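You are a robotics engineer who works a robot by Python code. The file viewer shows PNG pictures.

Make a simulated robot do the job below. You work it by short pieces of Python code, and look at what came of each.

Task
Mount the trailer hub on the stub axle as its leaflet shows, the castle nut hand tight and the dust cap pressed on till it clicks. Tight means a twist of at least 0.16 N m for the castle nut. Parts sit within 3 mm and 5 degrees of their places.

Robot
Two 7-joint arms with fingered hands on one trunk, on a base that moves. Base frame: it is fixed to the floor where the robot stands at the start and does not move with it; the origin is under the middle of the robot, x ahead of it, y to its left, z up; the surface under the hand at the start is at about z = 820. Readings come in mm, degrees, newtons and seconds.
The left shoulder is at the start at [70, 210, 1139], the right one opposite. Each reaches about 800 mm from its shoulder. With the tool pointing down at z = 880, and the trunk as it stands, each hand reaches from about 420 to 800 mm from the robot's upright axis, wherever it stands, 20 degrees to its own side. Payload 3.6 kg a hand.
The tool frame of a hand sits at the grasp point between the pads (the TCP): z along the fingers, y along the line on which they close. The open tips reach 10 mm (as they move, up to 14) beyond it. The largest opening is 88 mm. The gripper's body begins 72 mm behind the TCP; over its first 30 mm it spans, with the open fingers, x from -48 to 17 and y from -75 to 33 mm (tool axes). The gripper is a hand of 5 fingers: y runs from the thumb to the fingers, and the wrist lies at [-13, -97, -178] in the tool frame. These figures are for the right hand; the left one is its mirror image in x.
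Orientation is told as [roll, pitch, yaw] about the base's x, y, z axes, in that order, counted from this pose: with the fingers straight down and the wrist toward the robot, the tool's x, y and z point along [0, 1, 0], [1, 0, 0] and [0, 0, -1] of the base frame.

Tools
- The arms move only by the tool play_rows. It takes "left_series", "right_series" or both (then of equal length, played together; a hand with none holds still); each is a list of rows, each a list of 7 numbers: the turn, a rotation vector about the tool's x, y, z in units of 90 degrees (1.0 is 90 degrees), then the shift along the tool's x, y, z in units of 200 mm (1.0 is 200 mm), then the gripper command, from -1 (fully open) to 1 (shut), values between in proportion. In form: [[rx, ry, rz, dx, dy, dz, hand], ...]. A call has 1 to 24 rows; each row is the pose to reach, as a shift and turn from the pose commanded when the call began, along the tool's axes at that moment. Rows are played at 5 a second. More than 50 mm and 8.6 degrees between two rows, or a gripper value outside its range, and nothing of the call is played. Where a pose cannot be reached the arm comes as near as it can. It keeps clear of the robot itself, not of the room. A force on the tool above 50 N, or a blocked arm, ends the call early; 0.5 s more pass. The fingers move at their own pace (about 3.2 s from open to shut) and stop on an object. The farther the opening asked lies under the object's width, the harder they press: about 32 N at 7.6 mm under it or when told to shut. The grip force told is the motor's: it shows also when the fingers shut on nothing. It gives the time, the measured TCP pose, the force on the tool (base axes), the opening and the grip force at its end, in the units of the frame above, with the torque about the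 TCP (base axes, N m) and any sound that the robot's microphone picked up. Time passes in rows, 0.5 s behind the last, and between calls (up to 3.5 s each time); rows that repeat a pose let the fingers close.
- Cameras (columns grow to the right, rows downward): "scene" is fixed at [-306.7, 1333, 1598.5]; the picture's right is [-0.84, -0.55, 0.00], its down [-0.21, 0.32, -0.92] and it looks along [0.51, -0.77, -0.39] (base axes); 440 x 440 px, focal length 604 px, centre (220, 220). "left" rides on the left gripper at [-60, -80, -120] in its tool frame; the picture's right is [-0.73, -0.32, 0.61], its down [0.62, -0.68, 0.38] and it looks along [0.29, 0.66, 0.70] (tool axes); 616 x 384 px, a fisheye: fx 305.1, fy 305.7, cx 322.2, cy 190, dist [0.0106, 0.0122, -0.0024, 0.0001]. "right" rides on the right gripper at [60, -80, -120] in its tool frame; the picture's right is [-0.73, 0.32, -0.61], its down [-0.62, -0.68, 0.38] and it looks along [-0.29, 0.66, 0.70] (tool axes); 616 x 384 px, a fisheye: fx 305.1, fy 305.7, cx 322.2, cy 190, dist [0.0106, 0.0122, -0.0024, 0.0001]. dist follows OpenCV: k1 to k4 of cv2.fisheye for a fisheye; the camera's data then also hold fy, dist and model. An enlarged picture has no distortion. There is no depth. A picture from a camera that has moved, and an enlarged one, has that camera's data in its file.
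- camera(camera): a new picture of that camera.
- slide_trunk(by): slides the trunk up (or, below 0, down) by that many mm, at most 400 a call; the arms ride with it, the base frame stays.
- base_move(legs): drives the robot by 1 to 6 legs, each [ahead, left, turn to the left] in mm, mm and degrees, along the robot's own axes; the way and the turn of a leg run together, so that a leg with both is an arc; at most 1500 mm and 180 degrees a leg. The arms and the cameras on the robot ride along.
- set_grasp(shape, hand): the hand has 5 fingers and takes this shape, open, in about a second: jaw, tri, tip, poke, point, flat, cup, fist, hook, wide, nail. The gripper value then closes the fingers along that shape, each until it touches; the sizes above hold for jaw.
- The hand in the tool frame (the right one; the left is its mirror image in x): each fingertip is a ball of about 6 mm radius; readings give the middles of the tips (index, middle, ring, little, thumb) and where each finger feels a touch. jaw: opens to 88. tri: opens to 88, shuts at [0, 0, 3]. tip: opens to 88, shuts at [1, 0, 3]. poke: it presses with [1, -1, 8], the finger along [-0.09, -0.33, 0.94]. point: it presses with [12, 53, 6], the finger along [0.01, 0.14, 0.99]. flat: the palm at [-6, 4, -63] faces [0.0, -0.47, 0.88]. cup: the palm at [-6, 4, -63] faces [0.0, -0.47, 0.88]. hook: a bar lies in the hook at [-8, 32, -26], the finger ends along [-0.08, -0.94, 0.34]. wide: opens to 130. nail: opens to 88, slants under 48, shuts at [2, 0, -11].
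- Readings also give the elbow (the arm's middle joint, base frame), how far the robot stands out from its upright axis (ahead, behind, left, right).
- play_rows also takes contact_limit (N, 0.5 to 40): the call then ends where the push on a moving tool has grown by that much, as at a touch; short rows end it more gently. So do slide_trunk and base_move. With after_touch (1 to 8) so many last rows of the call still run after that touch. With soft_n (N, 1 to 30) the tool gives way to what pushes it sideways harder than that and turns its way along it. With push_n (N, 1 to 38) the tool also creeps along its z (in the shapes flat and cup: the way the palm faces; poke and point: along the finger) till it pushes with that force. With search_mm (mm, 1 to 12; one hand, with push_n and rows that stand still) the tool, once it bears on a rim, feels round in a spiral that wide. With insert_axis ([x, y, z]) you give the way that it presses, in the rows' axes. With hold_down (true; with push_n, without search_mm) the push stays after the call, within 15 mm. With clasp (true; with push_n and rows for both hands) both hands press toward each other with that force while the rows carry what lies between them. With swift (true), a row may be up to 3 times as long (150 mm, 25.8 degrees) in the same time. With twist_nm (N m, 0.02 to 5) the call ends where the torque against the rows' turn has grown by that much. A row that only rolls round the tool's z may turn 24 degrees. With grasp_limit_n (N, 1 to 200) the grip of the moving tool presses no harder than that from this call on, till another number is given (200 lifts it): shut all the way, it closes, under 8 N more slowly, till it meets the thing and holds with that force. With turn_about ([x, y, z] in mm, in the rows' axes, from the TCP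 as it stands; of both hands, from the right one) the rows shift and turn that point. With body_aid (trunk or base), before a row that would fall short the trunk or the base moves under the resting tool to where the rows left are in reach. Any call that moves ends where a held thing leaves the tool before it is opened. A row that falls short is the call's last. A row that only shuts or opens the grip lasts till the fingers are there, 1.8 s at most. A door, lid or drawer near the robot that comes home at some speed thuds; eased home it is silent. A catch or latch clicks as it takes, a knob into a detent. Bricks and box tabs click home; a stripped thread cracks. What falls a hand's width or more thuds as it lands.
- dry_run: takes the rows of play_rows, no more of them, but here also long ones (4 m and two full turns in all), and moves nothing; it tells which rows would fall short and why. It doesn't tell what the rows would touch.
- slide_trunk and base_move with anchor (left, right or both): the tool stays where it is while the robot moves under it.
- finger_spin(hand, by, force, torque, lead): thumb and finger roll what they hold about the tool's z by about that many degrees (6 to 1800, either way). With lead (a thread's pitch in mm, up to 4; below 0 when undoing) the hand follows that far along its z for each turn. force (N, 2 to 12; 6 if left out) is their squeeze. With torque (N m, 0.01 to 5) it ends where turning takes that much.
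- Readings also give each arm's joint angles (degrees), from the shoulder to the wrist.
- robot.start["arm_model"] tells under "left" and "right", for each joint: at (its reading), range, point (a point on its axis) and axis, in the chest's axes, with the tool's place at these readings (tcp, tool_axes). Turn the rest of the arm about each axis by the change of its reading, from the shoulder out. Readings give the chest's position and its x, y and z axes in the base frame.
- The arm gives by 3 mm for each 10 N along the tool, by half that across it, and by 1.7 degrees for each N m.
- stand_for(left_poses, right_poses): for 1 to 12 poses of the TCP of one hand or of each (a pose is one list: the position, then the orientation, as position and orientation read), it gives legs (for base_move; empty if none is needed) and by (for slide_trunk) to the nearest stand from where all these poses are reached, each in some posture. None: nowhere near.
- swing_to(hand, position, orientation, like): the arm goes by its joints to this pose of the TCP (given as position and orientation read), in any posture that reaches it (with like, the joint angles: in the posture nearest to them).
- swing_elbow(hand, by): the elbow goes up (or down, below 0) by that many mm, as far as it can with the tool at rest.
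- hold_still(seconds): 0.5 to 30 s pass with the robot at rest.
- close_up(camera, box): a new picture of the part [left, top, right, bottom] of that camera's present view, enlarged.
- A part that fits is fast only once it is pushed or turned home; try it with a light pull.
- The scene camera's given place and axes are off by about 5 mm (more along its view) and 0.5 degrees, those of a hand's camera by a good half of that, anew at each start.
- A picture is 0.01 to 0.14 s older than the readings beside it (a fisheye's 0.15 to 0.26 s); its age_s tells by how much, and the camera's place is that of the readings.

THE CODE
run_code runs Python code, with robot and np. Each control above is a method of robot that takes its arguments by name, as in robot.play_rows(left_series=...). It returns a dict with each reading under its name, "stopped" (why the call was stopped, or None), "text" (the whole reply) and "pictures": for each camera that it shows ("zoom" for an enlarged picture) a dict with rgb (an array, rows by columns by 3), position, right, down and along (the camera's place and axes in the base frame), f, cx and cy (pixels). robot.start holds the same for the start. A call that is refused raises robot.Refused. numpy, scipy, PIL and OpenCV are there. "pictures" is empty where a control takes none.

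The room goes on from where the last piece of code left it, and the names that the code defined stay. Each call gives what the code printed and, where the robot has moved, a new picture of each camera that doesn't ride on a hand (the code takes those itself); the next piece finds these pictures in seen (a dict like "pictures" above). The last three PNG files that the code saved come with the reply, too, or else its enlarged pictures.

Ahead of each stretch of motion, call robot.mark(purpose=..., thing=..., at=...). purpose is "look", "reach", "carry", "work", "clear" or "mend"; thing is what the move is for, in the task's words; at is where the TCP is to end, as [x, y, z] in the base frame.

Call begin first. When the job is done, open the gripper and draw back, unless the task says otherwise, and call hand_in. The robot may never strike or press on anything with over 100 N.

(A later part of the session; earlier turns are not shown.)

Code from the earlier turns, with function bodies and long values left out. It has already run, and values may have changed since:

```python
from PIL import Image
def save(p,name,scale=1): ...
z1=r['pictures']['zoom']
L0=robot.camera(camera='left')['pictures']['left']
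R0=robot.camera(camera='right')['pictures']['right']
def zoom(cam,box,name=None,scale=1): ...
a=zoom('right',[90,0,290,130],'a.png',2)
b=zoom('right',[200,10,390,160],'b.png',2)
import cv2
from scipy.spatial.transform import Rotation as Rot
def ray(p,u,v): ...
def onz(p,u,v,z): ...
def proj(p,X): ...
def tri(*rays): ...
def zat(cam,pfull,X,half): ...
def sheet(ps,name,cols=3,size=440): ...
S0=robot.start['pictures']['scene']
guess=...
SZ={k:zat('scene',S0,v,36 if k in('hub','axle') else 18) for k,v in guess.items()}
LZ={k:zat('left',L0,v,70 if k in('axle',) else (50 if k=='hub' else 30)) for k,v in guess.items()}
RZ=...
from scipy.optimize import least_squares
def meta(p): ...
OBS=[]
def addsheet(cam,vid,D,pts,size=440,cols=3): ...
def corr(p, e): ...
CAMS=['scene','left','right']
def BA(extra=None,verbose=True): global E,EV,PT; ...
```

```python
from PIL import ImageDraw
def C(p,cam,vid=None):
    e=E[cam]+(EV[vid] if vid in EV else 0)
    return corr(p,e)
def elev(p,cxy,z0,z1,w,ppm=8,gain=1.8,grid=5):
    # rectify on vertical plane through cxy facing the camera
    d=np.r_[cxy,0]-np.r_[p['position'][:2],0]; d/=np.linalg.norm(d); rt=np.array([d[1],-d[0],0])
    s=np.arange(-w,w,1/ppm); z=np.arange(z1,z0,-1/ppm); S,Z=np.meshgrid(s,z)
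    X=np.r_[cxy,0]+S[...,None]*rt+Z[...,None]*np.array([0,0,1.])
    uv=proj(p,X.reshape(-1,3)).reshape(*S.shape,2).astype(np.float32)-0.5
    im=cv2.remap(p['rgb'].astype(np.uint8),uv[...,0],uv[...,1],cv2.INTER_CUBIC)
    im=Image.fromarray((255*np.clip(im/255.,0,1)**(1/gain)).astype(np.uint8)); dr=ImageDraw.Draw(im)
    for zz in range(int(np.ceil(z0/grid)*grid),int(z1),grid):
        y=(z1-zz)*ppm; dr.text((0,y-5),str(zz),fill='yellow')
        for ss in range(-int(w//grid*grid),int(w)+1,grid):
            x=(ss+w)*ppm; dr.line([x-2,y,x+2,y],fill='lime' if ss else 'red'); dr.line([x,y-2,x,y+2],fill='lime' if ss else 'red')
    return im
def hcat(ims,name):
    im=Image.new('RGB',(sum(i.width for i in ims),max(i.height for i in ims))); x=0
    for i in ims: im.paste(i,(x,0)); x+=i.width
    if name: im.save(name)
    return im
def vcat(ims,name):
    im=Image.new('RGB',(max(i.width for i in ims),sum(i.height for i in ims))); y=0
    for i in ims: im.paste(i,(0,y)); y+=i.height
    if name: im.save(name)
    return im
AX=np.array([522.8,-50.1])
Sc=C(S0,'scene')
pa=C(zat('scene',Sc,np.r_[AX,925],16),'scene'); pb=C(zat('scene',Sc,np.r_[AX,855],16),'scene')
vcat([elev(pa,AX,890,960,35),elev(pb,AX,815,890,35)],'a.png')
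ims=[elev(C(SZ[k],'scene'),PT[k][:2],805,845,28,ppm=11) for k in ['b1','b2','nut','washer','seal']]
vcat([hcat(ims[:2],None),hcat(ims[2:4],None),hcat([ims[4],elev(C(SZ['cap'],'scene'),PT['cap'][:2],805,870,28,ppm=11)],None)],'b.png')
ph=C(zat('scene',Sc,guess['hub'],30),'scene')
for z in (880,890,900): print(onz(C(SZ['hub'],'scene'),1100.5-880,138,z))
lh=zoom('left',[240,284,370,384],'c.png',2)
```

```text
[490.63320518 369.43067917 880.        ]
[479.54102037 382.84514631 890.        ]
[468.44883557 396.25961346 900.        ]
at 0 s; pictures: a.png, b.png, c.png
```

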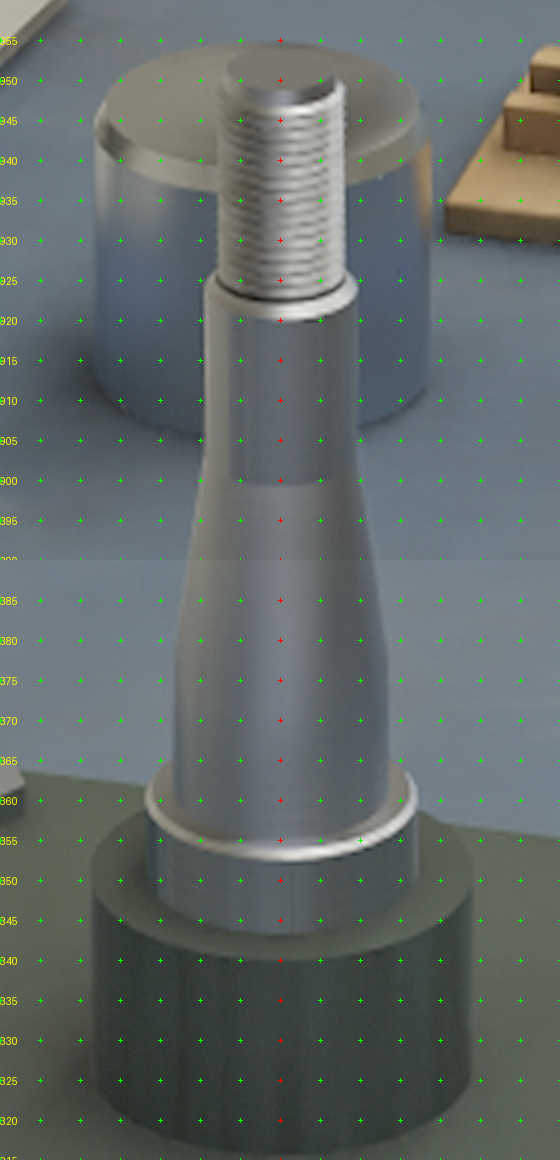

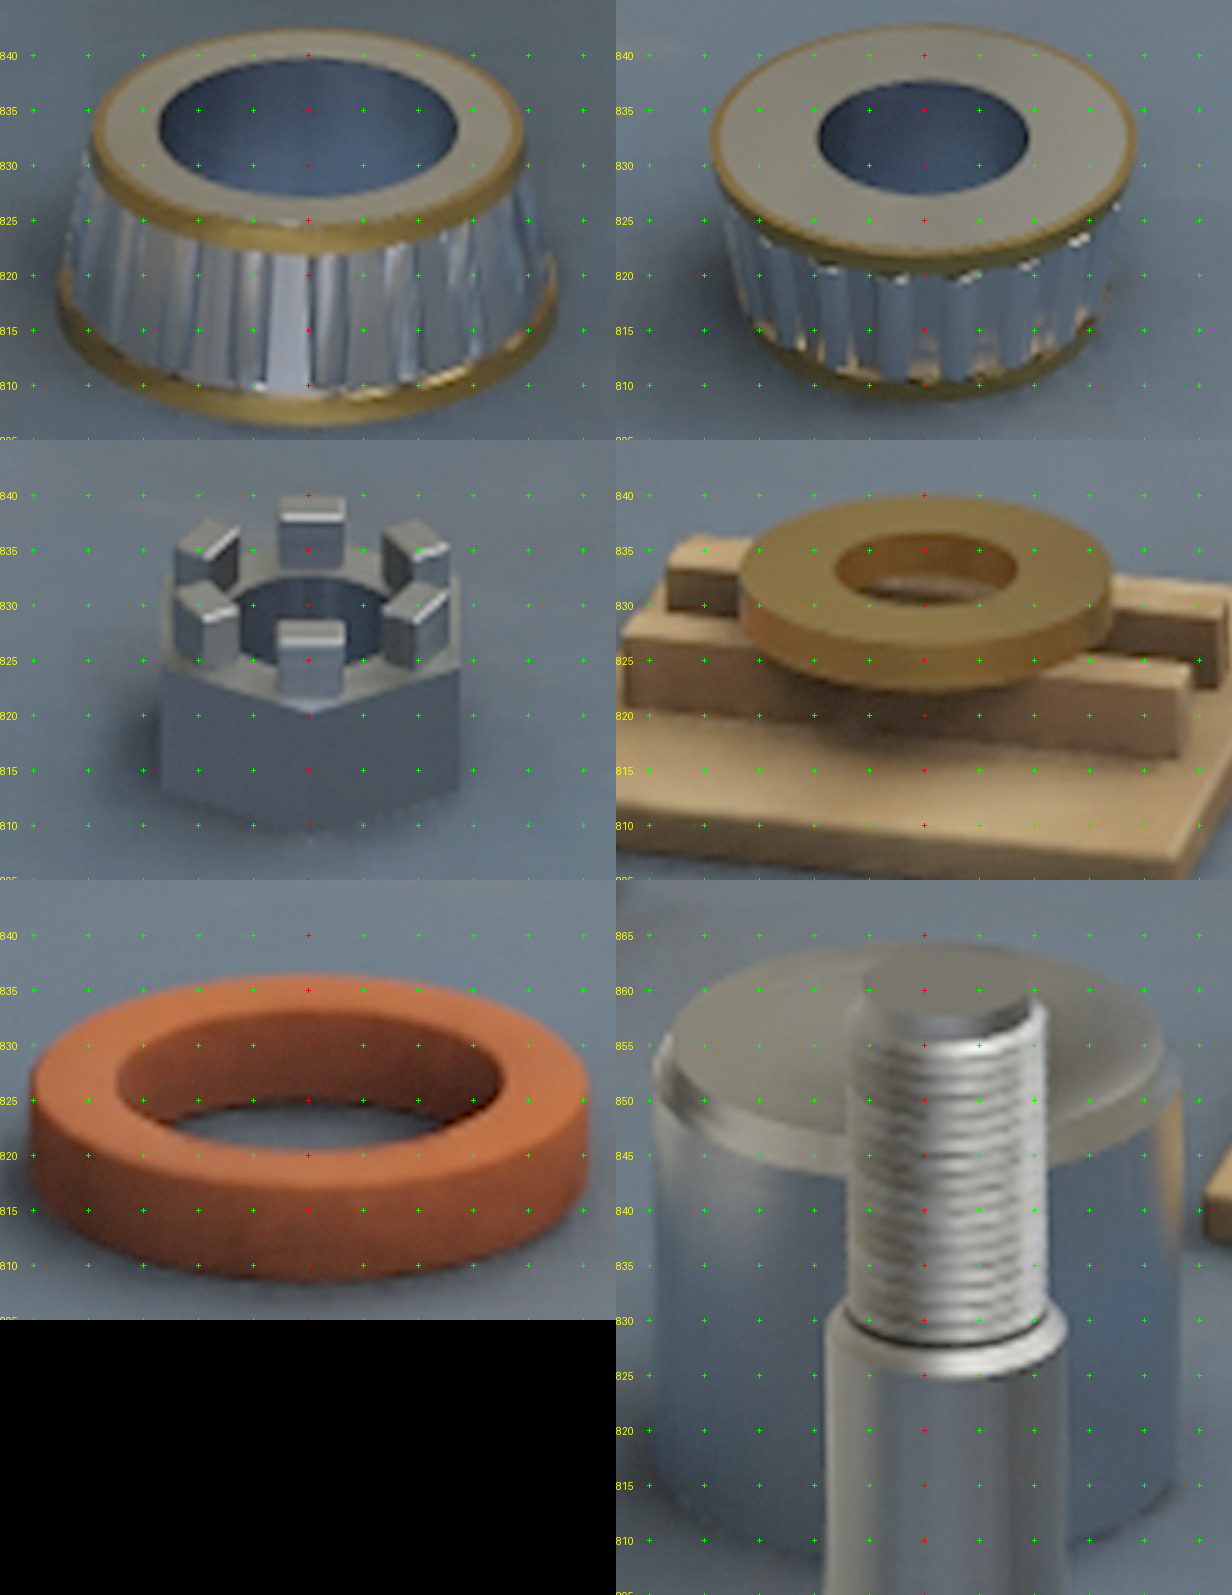

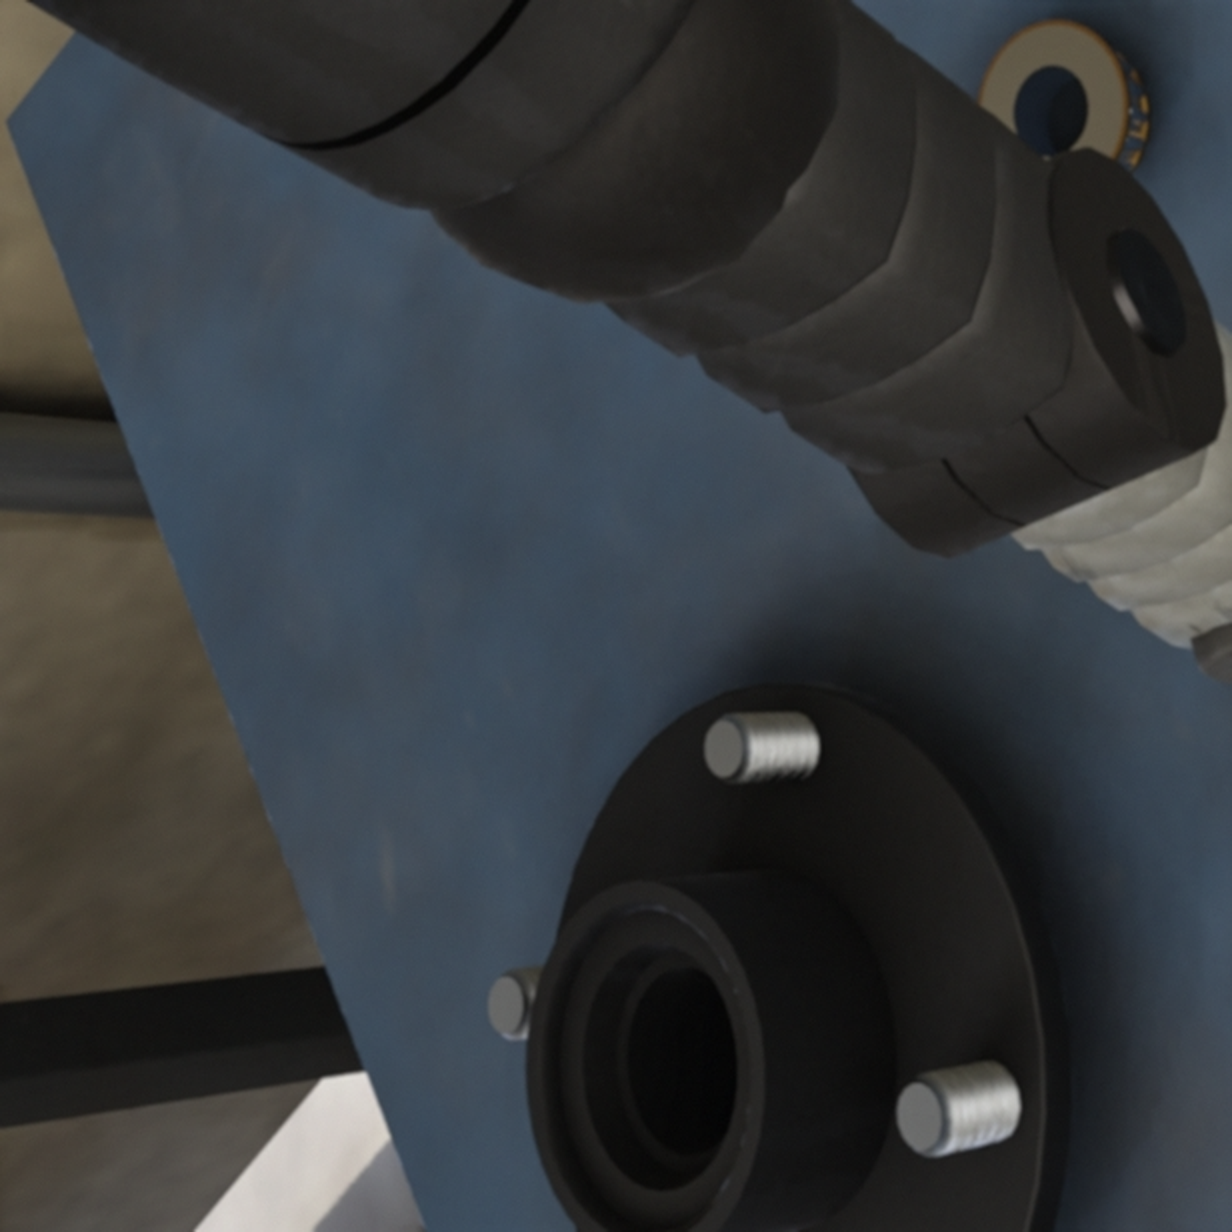

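```python
def add(cam,vid,p,pts,scale=1):
    for n,(u,v) in pts: OBS.append((cam,vid,meta(p),n,u/scale,v/scale))
add('left','l0',lh,[('stA',(922,1115)),('stC',(506,1004)),('hub',(647,1066))],2)
addsheet('scene','s',SZ,[('stC',(977,206))])
add('scene','s',z1,[('lfTL',(53,131)),('lfTR',(258,27)),('lfBL',(207,421)),('lfBR',(384,271))])
add('right','r0',a,[('lfBL',(66,665))],2); add('right','r0',b,[('lfTR',(1165,558))],2)
OBS[:]=[o for o in OBS if not o[3].startswith('lf')]
BA()
for n,rs in dict(TL=[(z1,'scene',53,131),(L0,'left',587/2,183/2)],TR=[(z1,'scene',258,27),(R0,'right',766/2,131/2)],BL=[(z1,'scene',207,421),(L0,'left',842/2,417/2)],BR=[(z1,'scene',384,271),(R0,'right',546/2,394/2)]).items():
    print(n,tri(*[ray(C(p,c),u,v) for p,c,u,v in rs]))
Sc=C(S0,'scene')
for uv in [(257,378),(0,321),(328,194)]: print(onz(Sc,*uv,818))
elev(C(zat('scene',Sc,guess['hub'],32),'scene'),PT['hub'][:2],800,915,70,ppm=9,gain=2.4).save('a.png')
```

```text
scene [-0.7  1.   4.4] [-0.11 -0.21 -0.06] +- [3.2 3.5 6.6] [0.13 0.12 0.19]
left [-1.7  1.4 -2.8] [0.01 0.01 0.08] +- [1.7 1.7 2.5] [0.15 0.15 0.13]
right [1.1 0.9 4.4] [ 0.01 -0.02 -0.02] +- [1.8 1.8 2.6] [0.16 0.17 0.14]
bpm [592.  -89.  830.7] [2.7 2.  3.5]
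bmm [ 483.9 -119.5  830.4] [2.5 2.  3.5]
bpp [562.   18.9 830.8] [2.6 2.1 3.4]
bmp [453.7 -11.3 831.1] [2.4 2.  3.3]
top [522.5 -49.8 950.8] [2.4 1.8 3. ]
washer [ 622.4 -334.1  833.6] [3.1 2.7 4.2]
seal [ 727.8 -447.6  827.2] [4.  3.6 4.7]
b1 [852.3 185.7 833.8] [3.4 2.5 3.6]
b2 [612.6 252.3 832.7] [2.7 2.4 3.2]
nut [529.6 116.5 828.5] [2.5 2.2 3.3]
hub [481.  380.5 888.3] [2.5 2.7 2.9]
stA [455.8 336.4 871.7] [2.4 2.6 3. ]
cap [ 640.5 -243.2  856.7] [3.1 2.2 3.9]
stC [506.  424.8 872.5] [2.5 2.8 3. ]
worst [('l0', 'seal', np.float64(0.48)), ('s', 'nut', np.float64(0.47)), ('s', 'top', np.float64(0.46)), ('r0', 'b2', np.float64(0.32)), ('l0', 'bpm', np.float64(0.32)), ('r0', 'nut', np.float64(0.31))] cost 6.789615456286353
TL (array([ 814.11767708,   95.95296182, 1083.97593898]), [0.1561341394123655, 0.1561341394125776])
TR (array([ 882.38767273, -318.23113805, 1082.74738944]), [0.38161093930990525, 0.3816109393096935])
BL (array([666.72902972,  71.88767024, 822.89505361]), [0.07333805457627977, 0.0733380545762459])
BR (array([ 733.01919902, -341.19289051,  823.22221226]), [1.3366028897130047, 1.336602889712673])
[194.26938669 441.39168101 818.        ]
[813.02990541 592.13688633 818.        ]
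[ 523.05070686 -641.58022947  818.        ]
at 0 s; pictures: a.png
```

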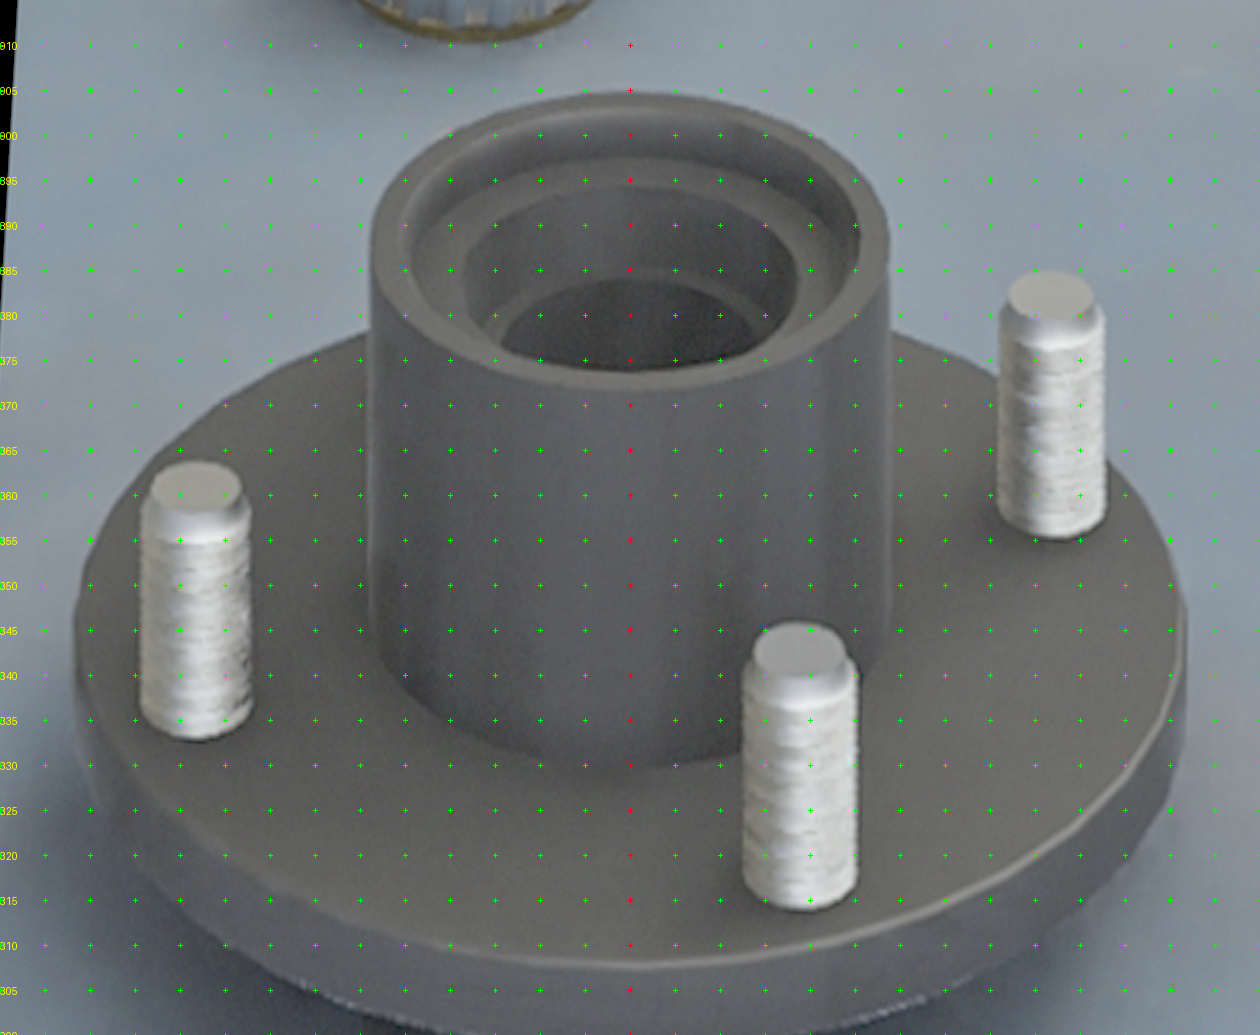

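```python
RD=np.array([[0,1,0],[1,0,0],[0,0,-1.]])
def Rof(o): return Rot.from_euler('xyz',o,degrees=True).as_matrix()@RD
def oof(R): return Rot.from_matrix(R@RD.T).as_euler('xyz',degrees=True)
AM=robot.start['arm_model']
def fk(h,q):
    m=AM[h]; R=np.eye(3); t=np.zeros(3); pts=[]
    for i in range(7):
        ax=np.array(m['axis'][i]); ax=ax/np.linalg.norm(ax); p=np.array(m['point'][i]); pts.append(R@p+t)
        Ri=Rot.from_rotvec(ax*np.radians(q[i]-m['at'][i])).as_matrix(); t=R@(p-Ri@p)+t; R=R@Ri
    return R@np.array(m['tcp'])+t,R@np.array(m['tool_axes']).T,pts
def ik(h,pos,o,chest,q0=None,head=0):
    m=AM[h]; rg=np.array(m['range']); Rc=Rot.from_euler('z',head,degrees=True).as_matrix()
    P=Rc.T@(np.array(pos)-chest); Rt=Rc.T@Rof(o); q0=np.clip(np.array(m['at'] if q0 is None else q0,float),rg[:,0]+.5,rg[:,1]-.5)
    def f(q):
        p,R,_=fk(h,q); return np.r_[p-P,3*np.degrees(Rot.from_matrix(R@Rt.T).as_rotvec()),0.5*((q-rg.mean(1))/(np.diff(rg)[:,0]/2))**3]
    s=least_squares(f,q0,bounds=(rg[:,0],rg[:,1]),max_nfev=60)
    return s.x.round(0),round(float(np.linalg.norm(s.fun[:6])),1),(Rc@fk(h,s.x)[2][3]+chest).round(0)
Lp=[[852,186,832,-30,0,0],[523,-50,975,-30,0,-30],[523,-50,875,-30,0,-30],[481,380,875,0,0,0],[523,-50,1025,0,0,-30],[523,-50,915,0,0,-30],[613,252,832,0,0,0],[530,116,830,0,0,-20]]
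Rp=[[728,-448,830,30,0,-10],[523,-50,975,30,0,20],[523,-50,860,30,0,20],[622,-334,838,0,0,15],[523,-50,985,0,0,20],[523,-50,930,0,0,20],[640,-243,848,0,0,10]]
print(robot.stand_for(left_poses=Lp,right_poses=Rp)['text'])
for ch in ([150,0,1139],[150,0,1080]):
    print(ch)
    for h,ps in (('left',Lp),('right',Rp)):
        for p in ps: print(h,p,ik(h,p[:3],p[3:],np.array(ch)))
zoom('scene',[200,20,440,290],'a.png',2);zoom('scene',[195,45,305,155],'b.png',2);
```

```text
legs: [[150.0, 0.0, 0.0]]
by: 0.0
[150, 0, 1139]
left [852, 186, 832, -30, 0, 0] (array([ 71.,  32., -85.,  50., 101., -32.,  16.]), 0.0, array([ 479.,  349., 1054.]))
left [523, -50, 975, -30, 0, -30] (array([ 88.,  38., -92., 131.,  59., -50.,  84.]), 0.0, array([ 477.,  377., 1132.]))
left [523, -50, 875, -30, 0, -30] (array([ 72.,  37., -96., 127.,  41., -46.,  83.]), 0.0, array([ 465.,  375., 1057.]))
left [481, 380, 875, 0, 0, 0] (array([ 71., 111., -97., 140.,  46., -40.,  49.]), 0.0, array([ 138.,  508., 1163.]))
left [523, -50, 1025, 0, 0, -30] (array([ 127.,   18., -108.,  129.,   75.,  -58.,   89.]), 0.0, array([ 462.,  280., 1313.]))
left [523, -50, 915, 0, 0, -30] (array([ 110.,   14., -117.,  130.,   50.,  -61.,  102.]), 0.0, array([ 507.,  258., 1234.]))
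left [613, 252, 832, 0, 0, 0] (array([ 71.,  69., -95., 125.,  35., -59.,  73.]), 0.0, array([ 345.,  487., 1092.]))
left [530, 116, 830, 0, 0, -20] (array([  74.,   54., -105.,  139.,   25.,  -68.,   79.]), 0.0, array([ 409.,  444., 1075.]))
right [728, -448, 830, 30, 0, -10] (array([  33.,   61.,  -32.,   69.,  -90.,   45., -172.]), 10.0, array([ 325., -471., 1017.]))
right [523, -50, 975, 30, 0, 20] (array([ -36.,  147.,   20.,  140.,  -27.,  -14., -172.]), 15.9, array([ 393., -368., 1337.]))
right [523, -50, 860, 30, 0, 20] (array([ -62.,  147.,   21.,  131.,  -42.,  -25., -172.]), 25.5, array([ 462., -368., 1239.]))
right [622, -334, 838, 0, 0, 15] (array([ -50.,  115.,   14.,  114., -134.,   20., -118.]), 0.0, array([ 341., -484., 1207.]))
right [523, -50, 985, 0, 0, 20] (array([ -52.,  147.,   59.,  142., -118.,   60.,  -81.]), 0.0, array([ 439., -355., 1296.]))
right [523, -50, 930, 0, 0, 20] (array([ -66.,  147.,   59.,  142., -132.,   66.,  -78.]), 0.0, array([ 471., -356., 1237.]))
right [640, -243, 848, 0, 0, 10] (array([ -60.,  129.,   28.,  119., -144.,   34.,  -91.]), 0.0, array([ 405., -441., 1219.]))
[150, 0, 1080]
left [852, 186, 832, -30, 0, 0] (array([ 78.,  36., -86.,  58.,  97., -37.,  24.]), 0.0, array([ 478.,  367., 1025.]))
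left [523, -50, 975, -30, 0, -30] (array([100.,  38., -92., 131.,  72., -49.,  83.]), 0.0, array([ 473.,  377., 1126.]))
left [523, -50, 875, -30, 0, -30] (array([ 81.,  38., -94., 130.,  51., -49.,  84.]), 0.0, array([ 474.,  377., 1040.]))
left [481, 380, 875, 0, 0, 0] (array([ 82., 115., -91., 142.,  64., -51.,  37.]), 0.0, array([ 116.,  502., 1094.]))
left [523, -50, 1025, 0, 0, -30] (array([ 133.,   20., -104.,  125.,   88.,  -59.,   80.]), 0.0, array([ 438.,  292., 1280.]))
left [523, -50, 915, 0, 0, -30] (array([ 120.,   16., -113.,  130.,   63.,  -59.,   97.]), 0.0, array([ 484.,  269., 1223.]))
left [613, 252, 832, 0, 0, 0] (array([ 81.,  72., -95., 129.,  45., -64.,  69.]), 0.0, array([ 340.,  493., 1059.]))
left [530, 116, 830, 0, 0, -20] (array([  94.,   54., -113.,  144.,   37.,  -68.,   83.]), 0.0, array([ 420.,  443., 1083.]))
right [728, -448, 830, 30, 0, -10] (array([ -66.,  111.,   39.,   80.,  -52.,   22., -172.]), 20.5, array([ 341., -490., 1111.]))
right [523, -50, 975, 30, 0, 20] (array([ -40.,  130.,   46.,  141., -108.,   27.,  -88.]), 0.0, array([ 370., -431., 1231.]))
right [523, -50, 860, 30, 0, 20] (array([ -49.,  147.,   20.,  137.,  -35.,  -20., -172.]), 21.0, array([ 432., -368., 1234.]))
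right [622, -334, 838, 0, 0, 15] (array([ -33.,  119.,    4.,  118., -115.,   20., -131.]), 0.0, array([ 323., -477., 1191.]))
right [523, -50, 985, 0, 0, 20] (array([ -40.,  145.,   62.,  140., -101.,   57.,  -91.]), 0.0, array([ 401., -363., 1275.]))
right [523, -50, 930, 0, 0, 20] (array([ -51.,  147.,   59.,  142., -116.,   59.,  -82.]), 0.0, array([ 436., -355., 1241.]))
right [640, -243, 848, 0, 0, 10] (array([ -48.,  127.,   26.,  122., -128.,   35., -103.]), 0.0, array([ 380., -447., 1191.]))
at 0 s; pictures: scene, a.png, b.png
```

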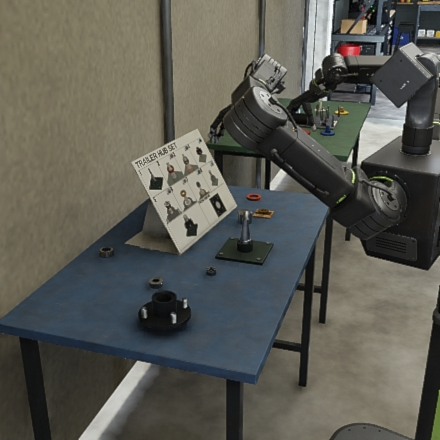

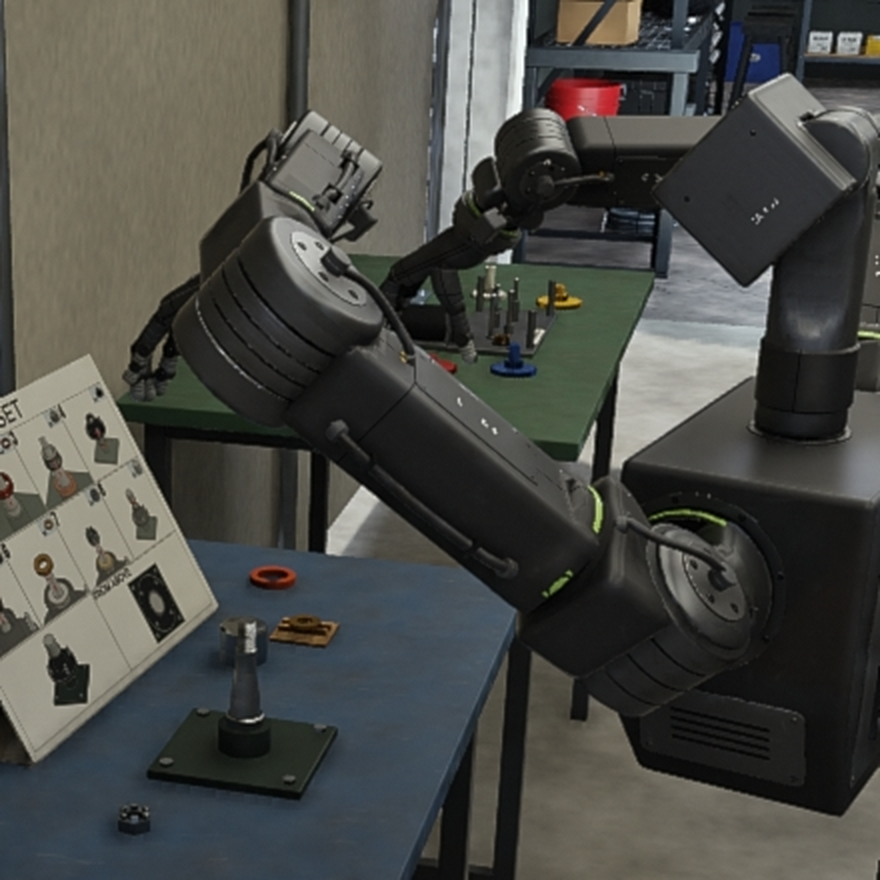

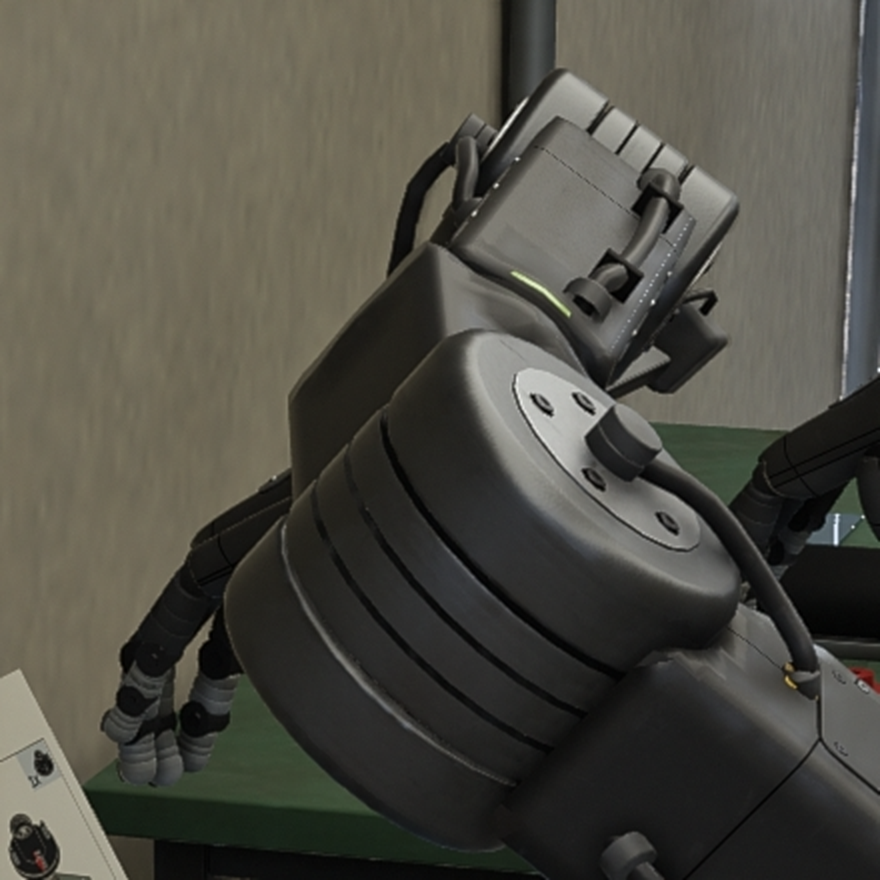

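```python
ST=dict(robot.start)
def upd(r,show=None):
    ST.update({k:v for k,v in r.items() if k!='pictures'})
    if show:
        h=show; print('t',r.get('clock'),'stopped:',r['stopped'],'| pos',r.get(h+'_position'),r.get(h+'_orientation'),'F',r.get(h+'_wrist_force'),'T',r.get(h+'_wrist_torque'),'open',r.get(h+'_opening'),'grip',r.get(h+'_gripper_force'))
        print('  tips',r.get(h+'_fingertips'),'q',r.get(h+'_joint angles'))
        ex={k:v for k,v in r.items() if k not in robot.start}
        if ex: print('  ',ex)
    return r
robot.mark(purpose='reach',thing='seal',at=[728,-448,832])
r=upd(robot.set_grasp(shape='tip',hand='right')); print(r['text'])
R1=robot.camera(camera='right')['pictures']['right']; save(R1,'a.png',2)
zs=zoom('scene',[290,50,350,125],'b.png',2)
zr=zoom('right',[220,90,500,370],'c.png',2)
```

```text
clock: 0.9
left_position: [477.6, 84.0, 1192.3]
left_orientation: [0.0, 0.1, 0.1]
left_wrist_force: [-1.2, 0.1, 0.3]
left_wrist_torque: [0.05, 0.02, 0.05]
left_opening: 87.9
left_gripper_force: 0.1
left_shape: jaw
left_fingertips: [[-4.7, 49.5, 1.6], [9.2, 50.5, 2.5], [21.9, 49.9, 0.4], [35.7, 48.1, -16.3], [-0.3, -50.5, 1.6]]
left_joint angles: [137.6, 34.4, -103.0, 107.0, 96.3, -80.9, 71.3]
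left_elbow: [256.4, 361.2, 1333.5]
right_position: [485.9, -296.6, 1149.2]
right_orientation: [0.0, 0.1, -0.2]
right_wrist_force: [-0.8, 1.2, 0.2]
right_wrist_torque: [-0.01, 0.01, -0.02]
right_opening: 88.3
right_gripper_force: 0.2
right_shape: tip
right_fingertips: [[0.0, 48.9, 1.6], [-8.0, -2.6, -35.9], [-21.8, -6.5, -42.5], [-31.6, -6.8, -45.8], [0.2, -50.1, 1.0]]
right_joint angles: [-13.9, 122.7, 32.5, 112.3, -78.7, 61.8, -138.1]
right_elbow: [137.5, -459.8, 1305.1]
trunk travel left (down, up): [-675.0, 265.0]
robot x, y, heading: [-1.6, 2.2, 0.0]
stands out: [542.0, 267.0, 425.0, 539.0]
chest position: [3.5, -1.3, 1139.5]
chest axes: [[1.0, 0.0, -0.0022], [0.0, 1.0, 0.0006], [0.0022, -0.0006, 1.0]]
at 1 s; pictures: scene, a.png, b.png, c.png
```

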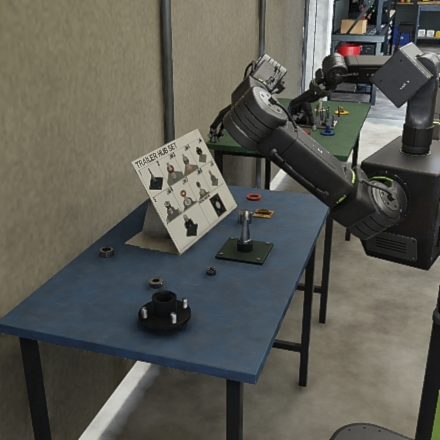

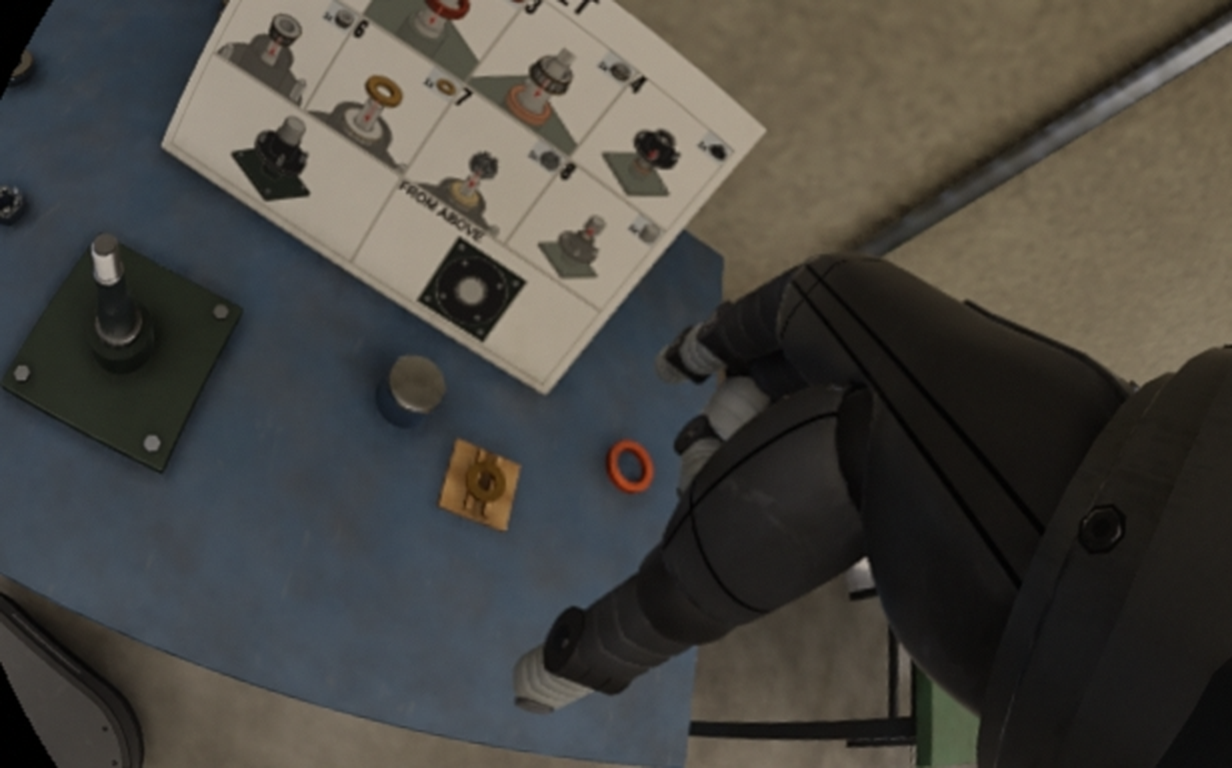

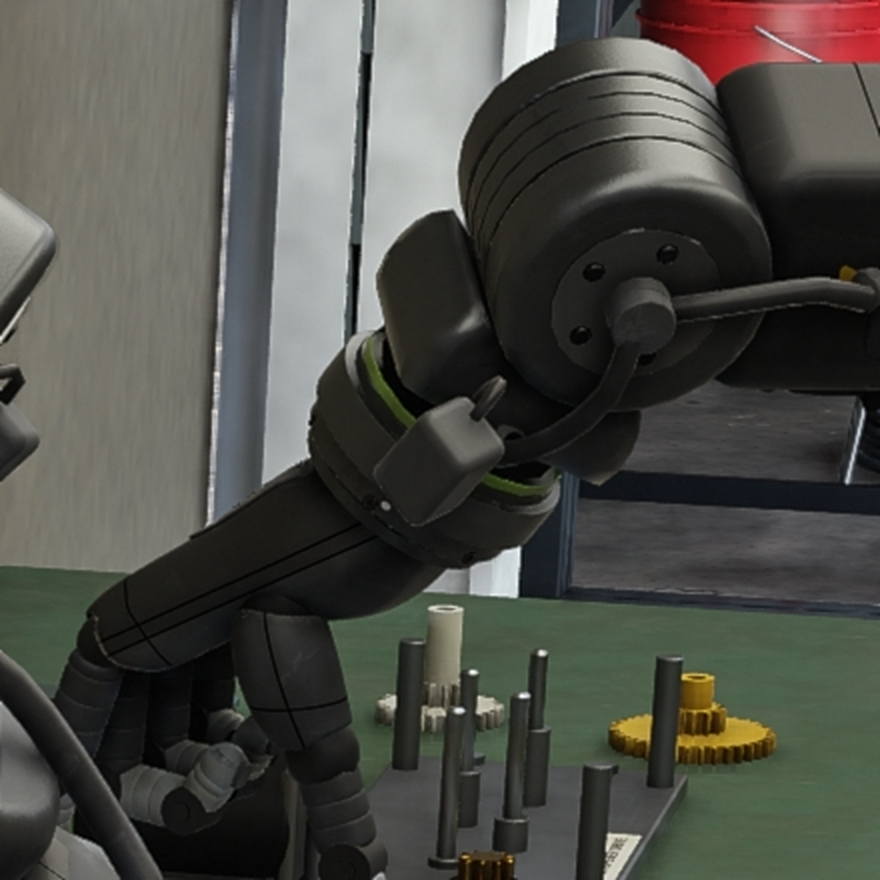

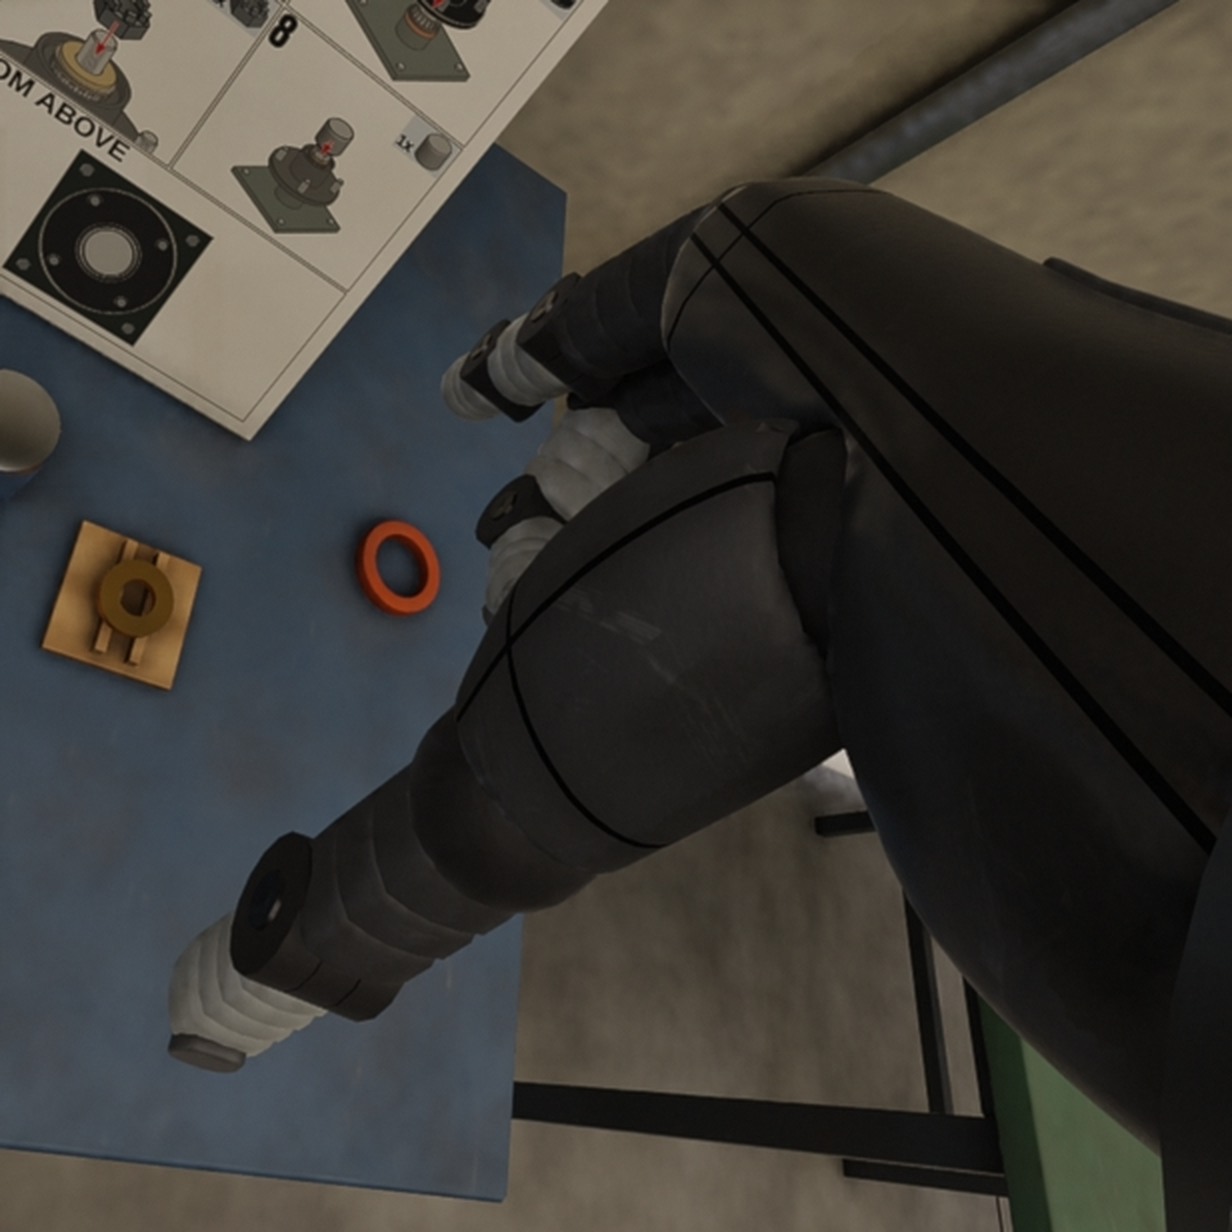

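```python
rng=np.random.default_rng(0)
def iks(h,pos,o,ch,n=25):
    rg=np.array(AM[h]['range']); out=[]
    for i in range(n):
        q,e,el=ik(h,pos,o,ch,rng.uniform(rg[:,0],rg[:,1]))
        q,e,el=ik(h,pos,o,ch,q)
        if e<1 and not any(np.abs(q-x[0]).max()<25 for x in out): out.append((q,el))
    return out
ch=np.array([153,0,1139.])
for pos,o in [([728,-448,900],[32,0,-5]),([523,-50,975],[32,0,30])]:
    print(pos,o)
    for s in iks('right',pos,o,ch): print('  ',s)
zt=zoom('right',[240,310,300,370],'a.png',1);zt=zoom('right',[315,150,375,210],'b.png',1)
zs=zoom('scene',[288,90,338,125],'c.png',2)
```

```text
[728, -448, 900] [32, 0, -5]
   (array([  89.,   71., -108.,   67.,  -40.,   39.,  165.]), array([ 347., -490., 1128.]))
   (array([106.,  19., 136.,  67., -80., -70., -75.]), array([ 498., -329., 1199.]))
   (array([-60., 127.,   7.,  67.,  28.,  36., 126.]), array([ 399., -451., 1209.]))
   (array([ 42.,  64., -34.,  67., 101., -56.,  -1.]), array([ 337., -479., 1045.]))
   (array([107.,  20., 138.,  67.,  98.,  69., 105.]), array([ 496., -333., 1202.]))
   (array([ -60.,  134.,   -3.,   67., -136.,  -40.,  -63.]), array([ 417., -433., 1220.]))
[523, -50, 975] [32, 0, 30]
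   (array([-49., 132.,  39., 137.,  64., -14.,  84.]), array([ 400., -425., 1266.]))
   (array([ -50.,  131.,   40.,  137., -115.,   15.,  -97.]), array([ 400., -428., 1262.]))
   (array([ 77.,  61., -81., 137.,  74., -47.,  61.]), array([ 391., -464., 1106.]))
   (array([  81.,   61.,  -85.,  137., -106.,   45., -119.]), array([ 392., -464., 1117.]))
at 1 s; pictures: a.png, b.png, c.png
```

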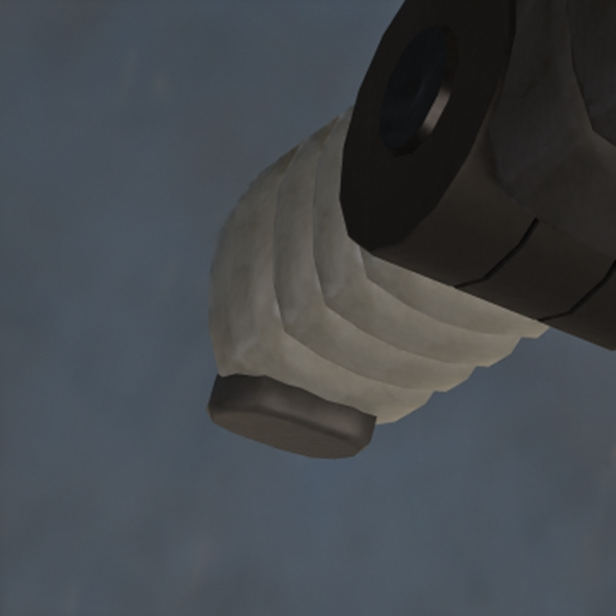

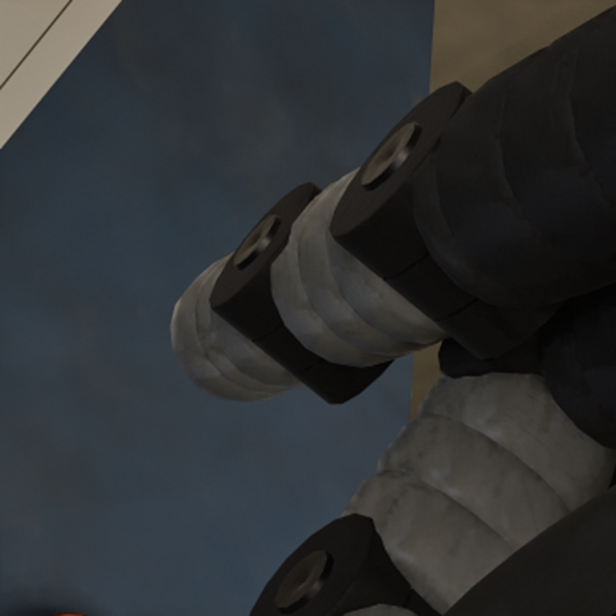

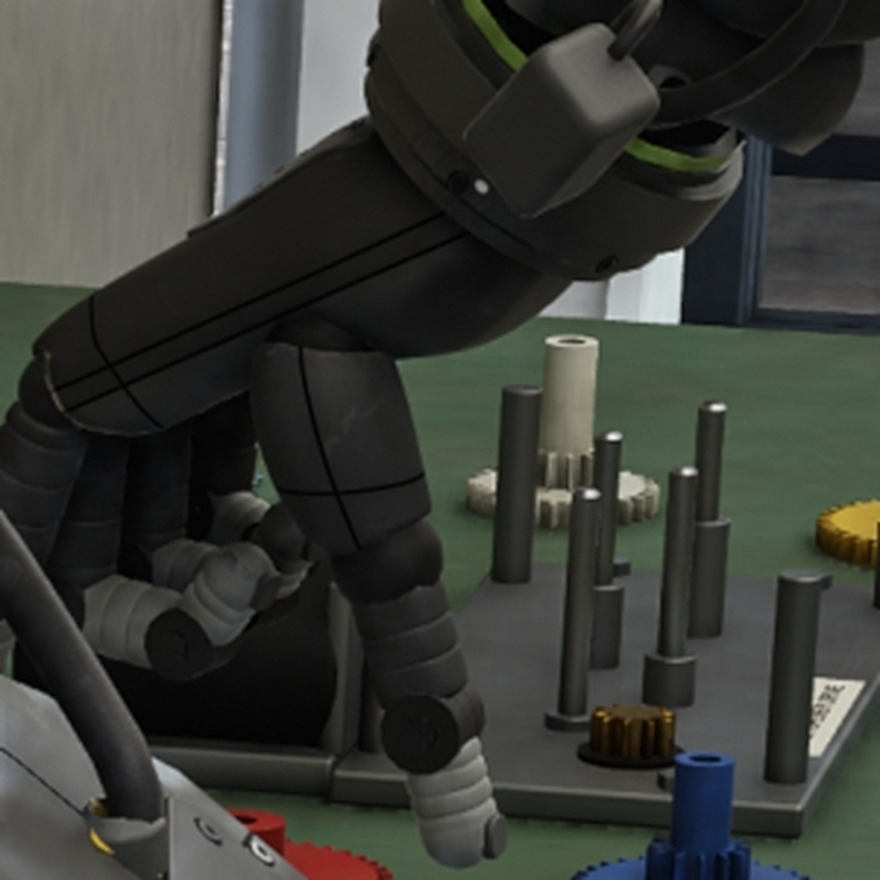

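```python
ch0=np.array(ST['chest position'])
q1,e,el=ik('right',[578,-448,930],[32,0,0],ch0,[60,60,-60,70,105,-50,0]); print(q1,e,el)
q0=np.array(ST['right_joint angles'])
for t in np.linspace(0,1,11):
    p,R,pts=fk('right',q0+(q1-q0)*t); print(round(t,1),(p+ch0).round(0),oof(R).round(0),(pts[3]+ch0).round(0))
```

```text
[ 58.  68. -54.  64. 114. -57.  -8.] 0.0 [ 196. -486. 1081.]
0.0 [ 484. -296. 1154.] [-0. -0. -0.] [ 137. -460. 1308.]
0.1 [ 495. -282. 1188.] [ 36.   5. -15.] [ 115. -478. 1287.]
0.2 [ 517. -303. 1251.] [ 72.  18. -23.] [  98. -493. 1261.]
0.3 [ 540. -372. 1311.] [113.  35. -18.] [  87. -504. 1233.]
0.4 [ 556. -479. 1332.] [164.  43.   4.] [  84. -512. 1202.]
0.5 [ 563. -587. 1295.] [-145.   34.   28.] [  89. -517. 1172.]
0.6 [ 567. -660. 1207.] [-106.   14.   36.] [ 100. -518. 1145.]
0.7 [ 573. -674. 1097.] [-72.  -5.  32.] [ 118. -515. 1121.]
0.8 [ 578. -629. 1000.] [-35. -15.  19.] [ 140. -509. 1101.]
0.9 [ 581. -545.  943.] [  1. -13.   6.] [ 167. -499. 1089.]
1.0 [ 580. -448.  935.] [32. -1. -0.] [ 196. -486. 1083.]
at 1 s; pictures: none, as the robot has not moved
```

```python
from scipy.spatial.transform import Slerp
def pose(h): return np.array(ST[h+'_position'],float),Rof(ST[h+'_orientation'])
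def g_of(w): return float(np.clip(1-2*w/88.,-1,1))
G={'left':-1.,'right':-1.}
def row(p0,R0,p,R,g): return [float(x) for x in np.r_[Rot.from_matrix(R0.T@R).as_rotvec()/(np.pi/2),R0.T@(np.array(p)-p0)/200,g]]
def dry(h,wps,shift=(0,0,0)):
    p0,R0=pose(h); rows=[row(p0,R0,np.array(w[:3])+shift,Rof(w[3:6]),G[h]) for w in wps]
    print(robot.dry_run(**{h+'_series':rows})['text'])
routeR=[[728,-448,930,32,0,10],[728,-448,828,32,0,10],[700,-448,900,32,0,10],[560,-250,985,32,0,20],[523,-50,975,32,0,35],[523,-50,860,32,0,35],[523,-50,985,32,0,35],[560,-300,1000,0,0,15],[622,-334,838,0,0,15],[600,-300,950,0,0,15],[523,-50,985,0,0,35],[523,-50,930,0,0,35],[523,-50,985,0,0,35],[630,-243,930,0,0,20],[640,-243,848,0,0,20],[600,-243,960,0,0,20],[523,-50,1010,0,0,35],[523,-50,950,0,0,35]]
dry('right',routeR,(-150,0,0))
```

```text
right hand would fall short: row 1, 2, 3, 4, 6, 8 (row 1: joint 1, 7 at its end (1 is at the shoulder); short by 106.0 mm and 13.0 degrees; another posture of the arm reaches the last pose; with body_aid the robot looks for a place from which the rows are in reach)
right fingertips at the last pose, as now bent (base frame): [[412.0, -21.0, 949.0], [374.0, -57.0, 987.0], [379.0, -70.0, 993.0], [384.0, -78.0, 998.0], [331.0, -78.0, 950.0]]
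at 1 s; pictures: scene
```

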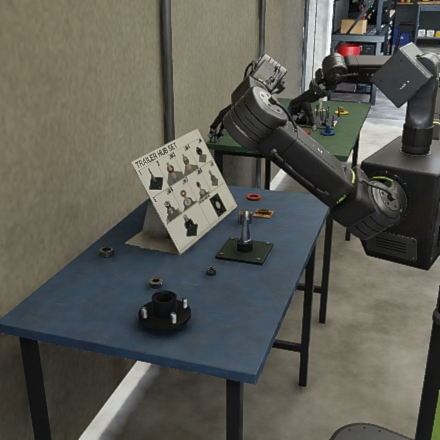

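```python
robot.mark(purpose='reach',thing='seal',at=[728,-448,828])
try:
    r=upd(robot.swing_to(hand='right',position=[570,-448,950],orientation=[32,0,0],like=[58,68,-54,64,114,-57,-8]),'right'); print(r['text'])
except robot.Refused as ex: print('refused',ex)
```

```text
t 5.2 stopped: None | pos [570.6, -447.3, 949.7] [31.9, 0.0, -0.2] F [-0.4, 0.4, 0.8] T [0.0, 0.03, 0.01] open 88.3 grip 0.1
  tips [[0.0, 48.9, 1.6], [-7.7, -3.6, -38.9], [-20.8, -6.2, -46.3], [-29.2, -6.9, -51.9], [0.2, -50.1, 1.0]] q [56.8, 70.4, -50.7, 68.3, 111.8, -58.7, -4.1]
clock: 5.2
left_position: [477.6, 83.6, 1192.3]
left_orientation: [0.0, 0.1, 0.1]
left_wrist_force: [0.1, 0.2, 0.7]
left_wrist_torque: [0.0, -0.02, 0.04]
left_opening: 87.9
left_gripper_force: 0.1
left_shape: jaw
left_fingertips: [[-4.7, 49.5, 1.6], [9.2, 50.5, 2.5], [21.9, 49.9, 0.4], [35.7, 48.1, -16.3], [-0.3, -50.5, 1.6]]
left_joint angles: [137.7, 34.4, -103.0, 107.1, 96.4, -80.9, 71.3]
left_elbow: [256.3, 360.1, 1337.4]
right_position: [570.6, -447.3, 949.7]
right_orientation: [31.9, 0.0, -0.2]
right_wrist_force: [-0.4, 0.4, 0.8]
right_wrist_torque: [0.0, 0.03, 0.01]
right_opening: 88.3
right_gripper_force: 0.1
right_shape: tip
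right_fingertips: [[0.0, 48.9, 1.6], [-7.7, -3.6, -38.9], [-20.8, -6.2, -46.3], [-29.2, -6.9, -51.9], [0.2, -50.1, 1.0]]
right_joint angles: [56.8, 70.4, -50.7, 68.3, 111.8, -58.7, -4.1]
right_elbow: [184.7, -490.4, 1084.7]
trunk travel left (down, up): [-675.0, 265.0]
robot x, y, heading: [-1.6, 2.2, 0.0]
stands out: [627.0, 267.0, 425.0, 611.0]
chest position: [4.0, -1.4, 1138.4]
chest axes: [[1.0, 0.0, -0.0025], [0.0, 1.0, 0.0012], [0.0025, -0.0012, 1.0]]
at 5 s; pictures: scene
```

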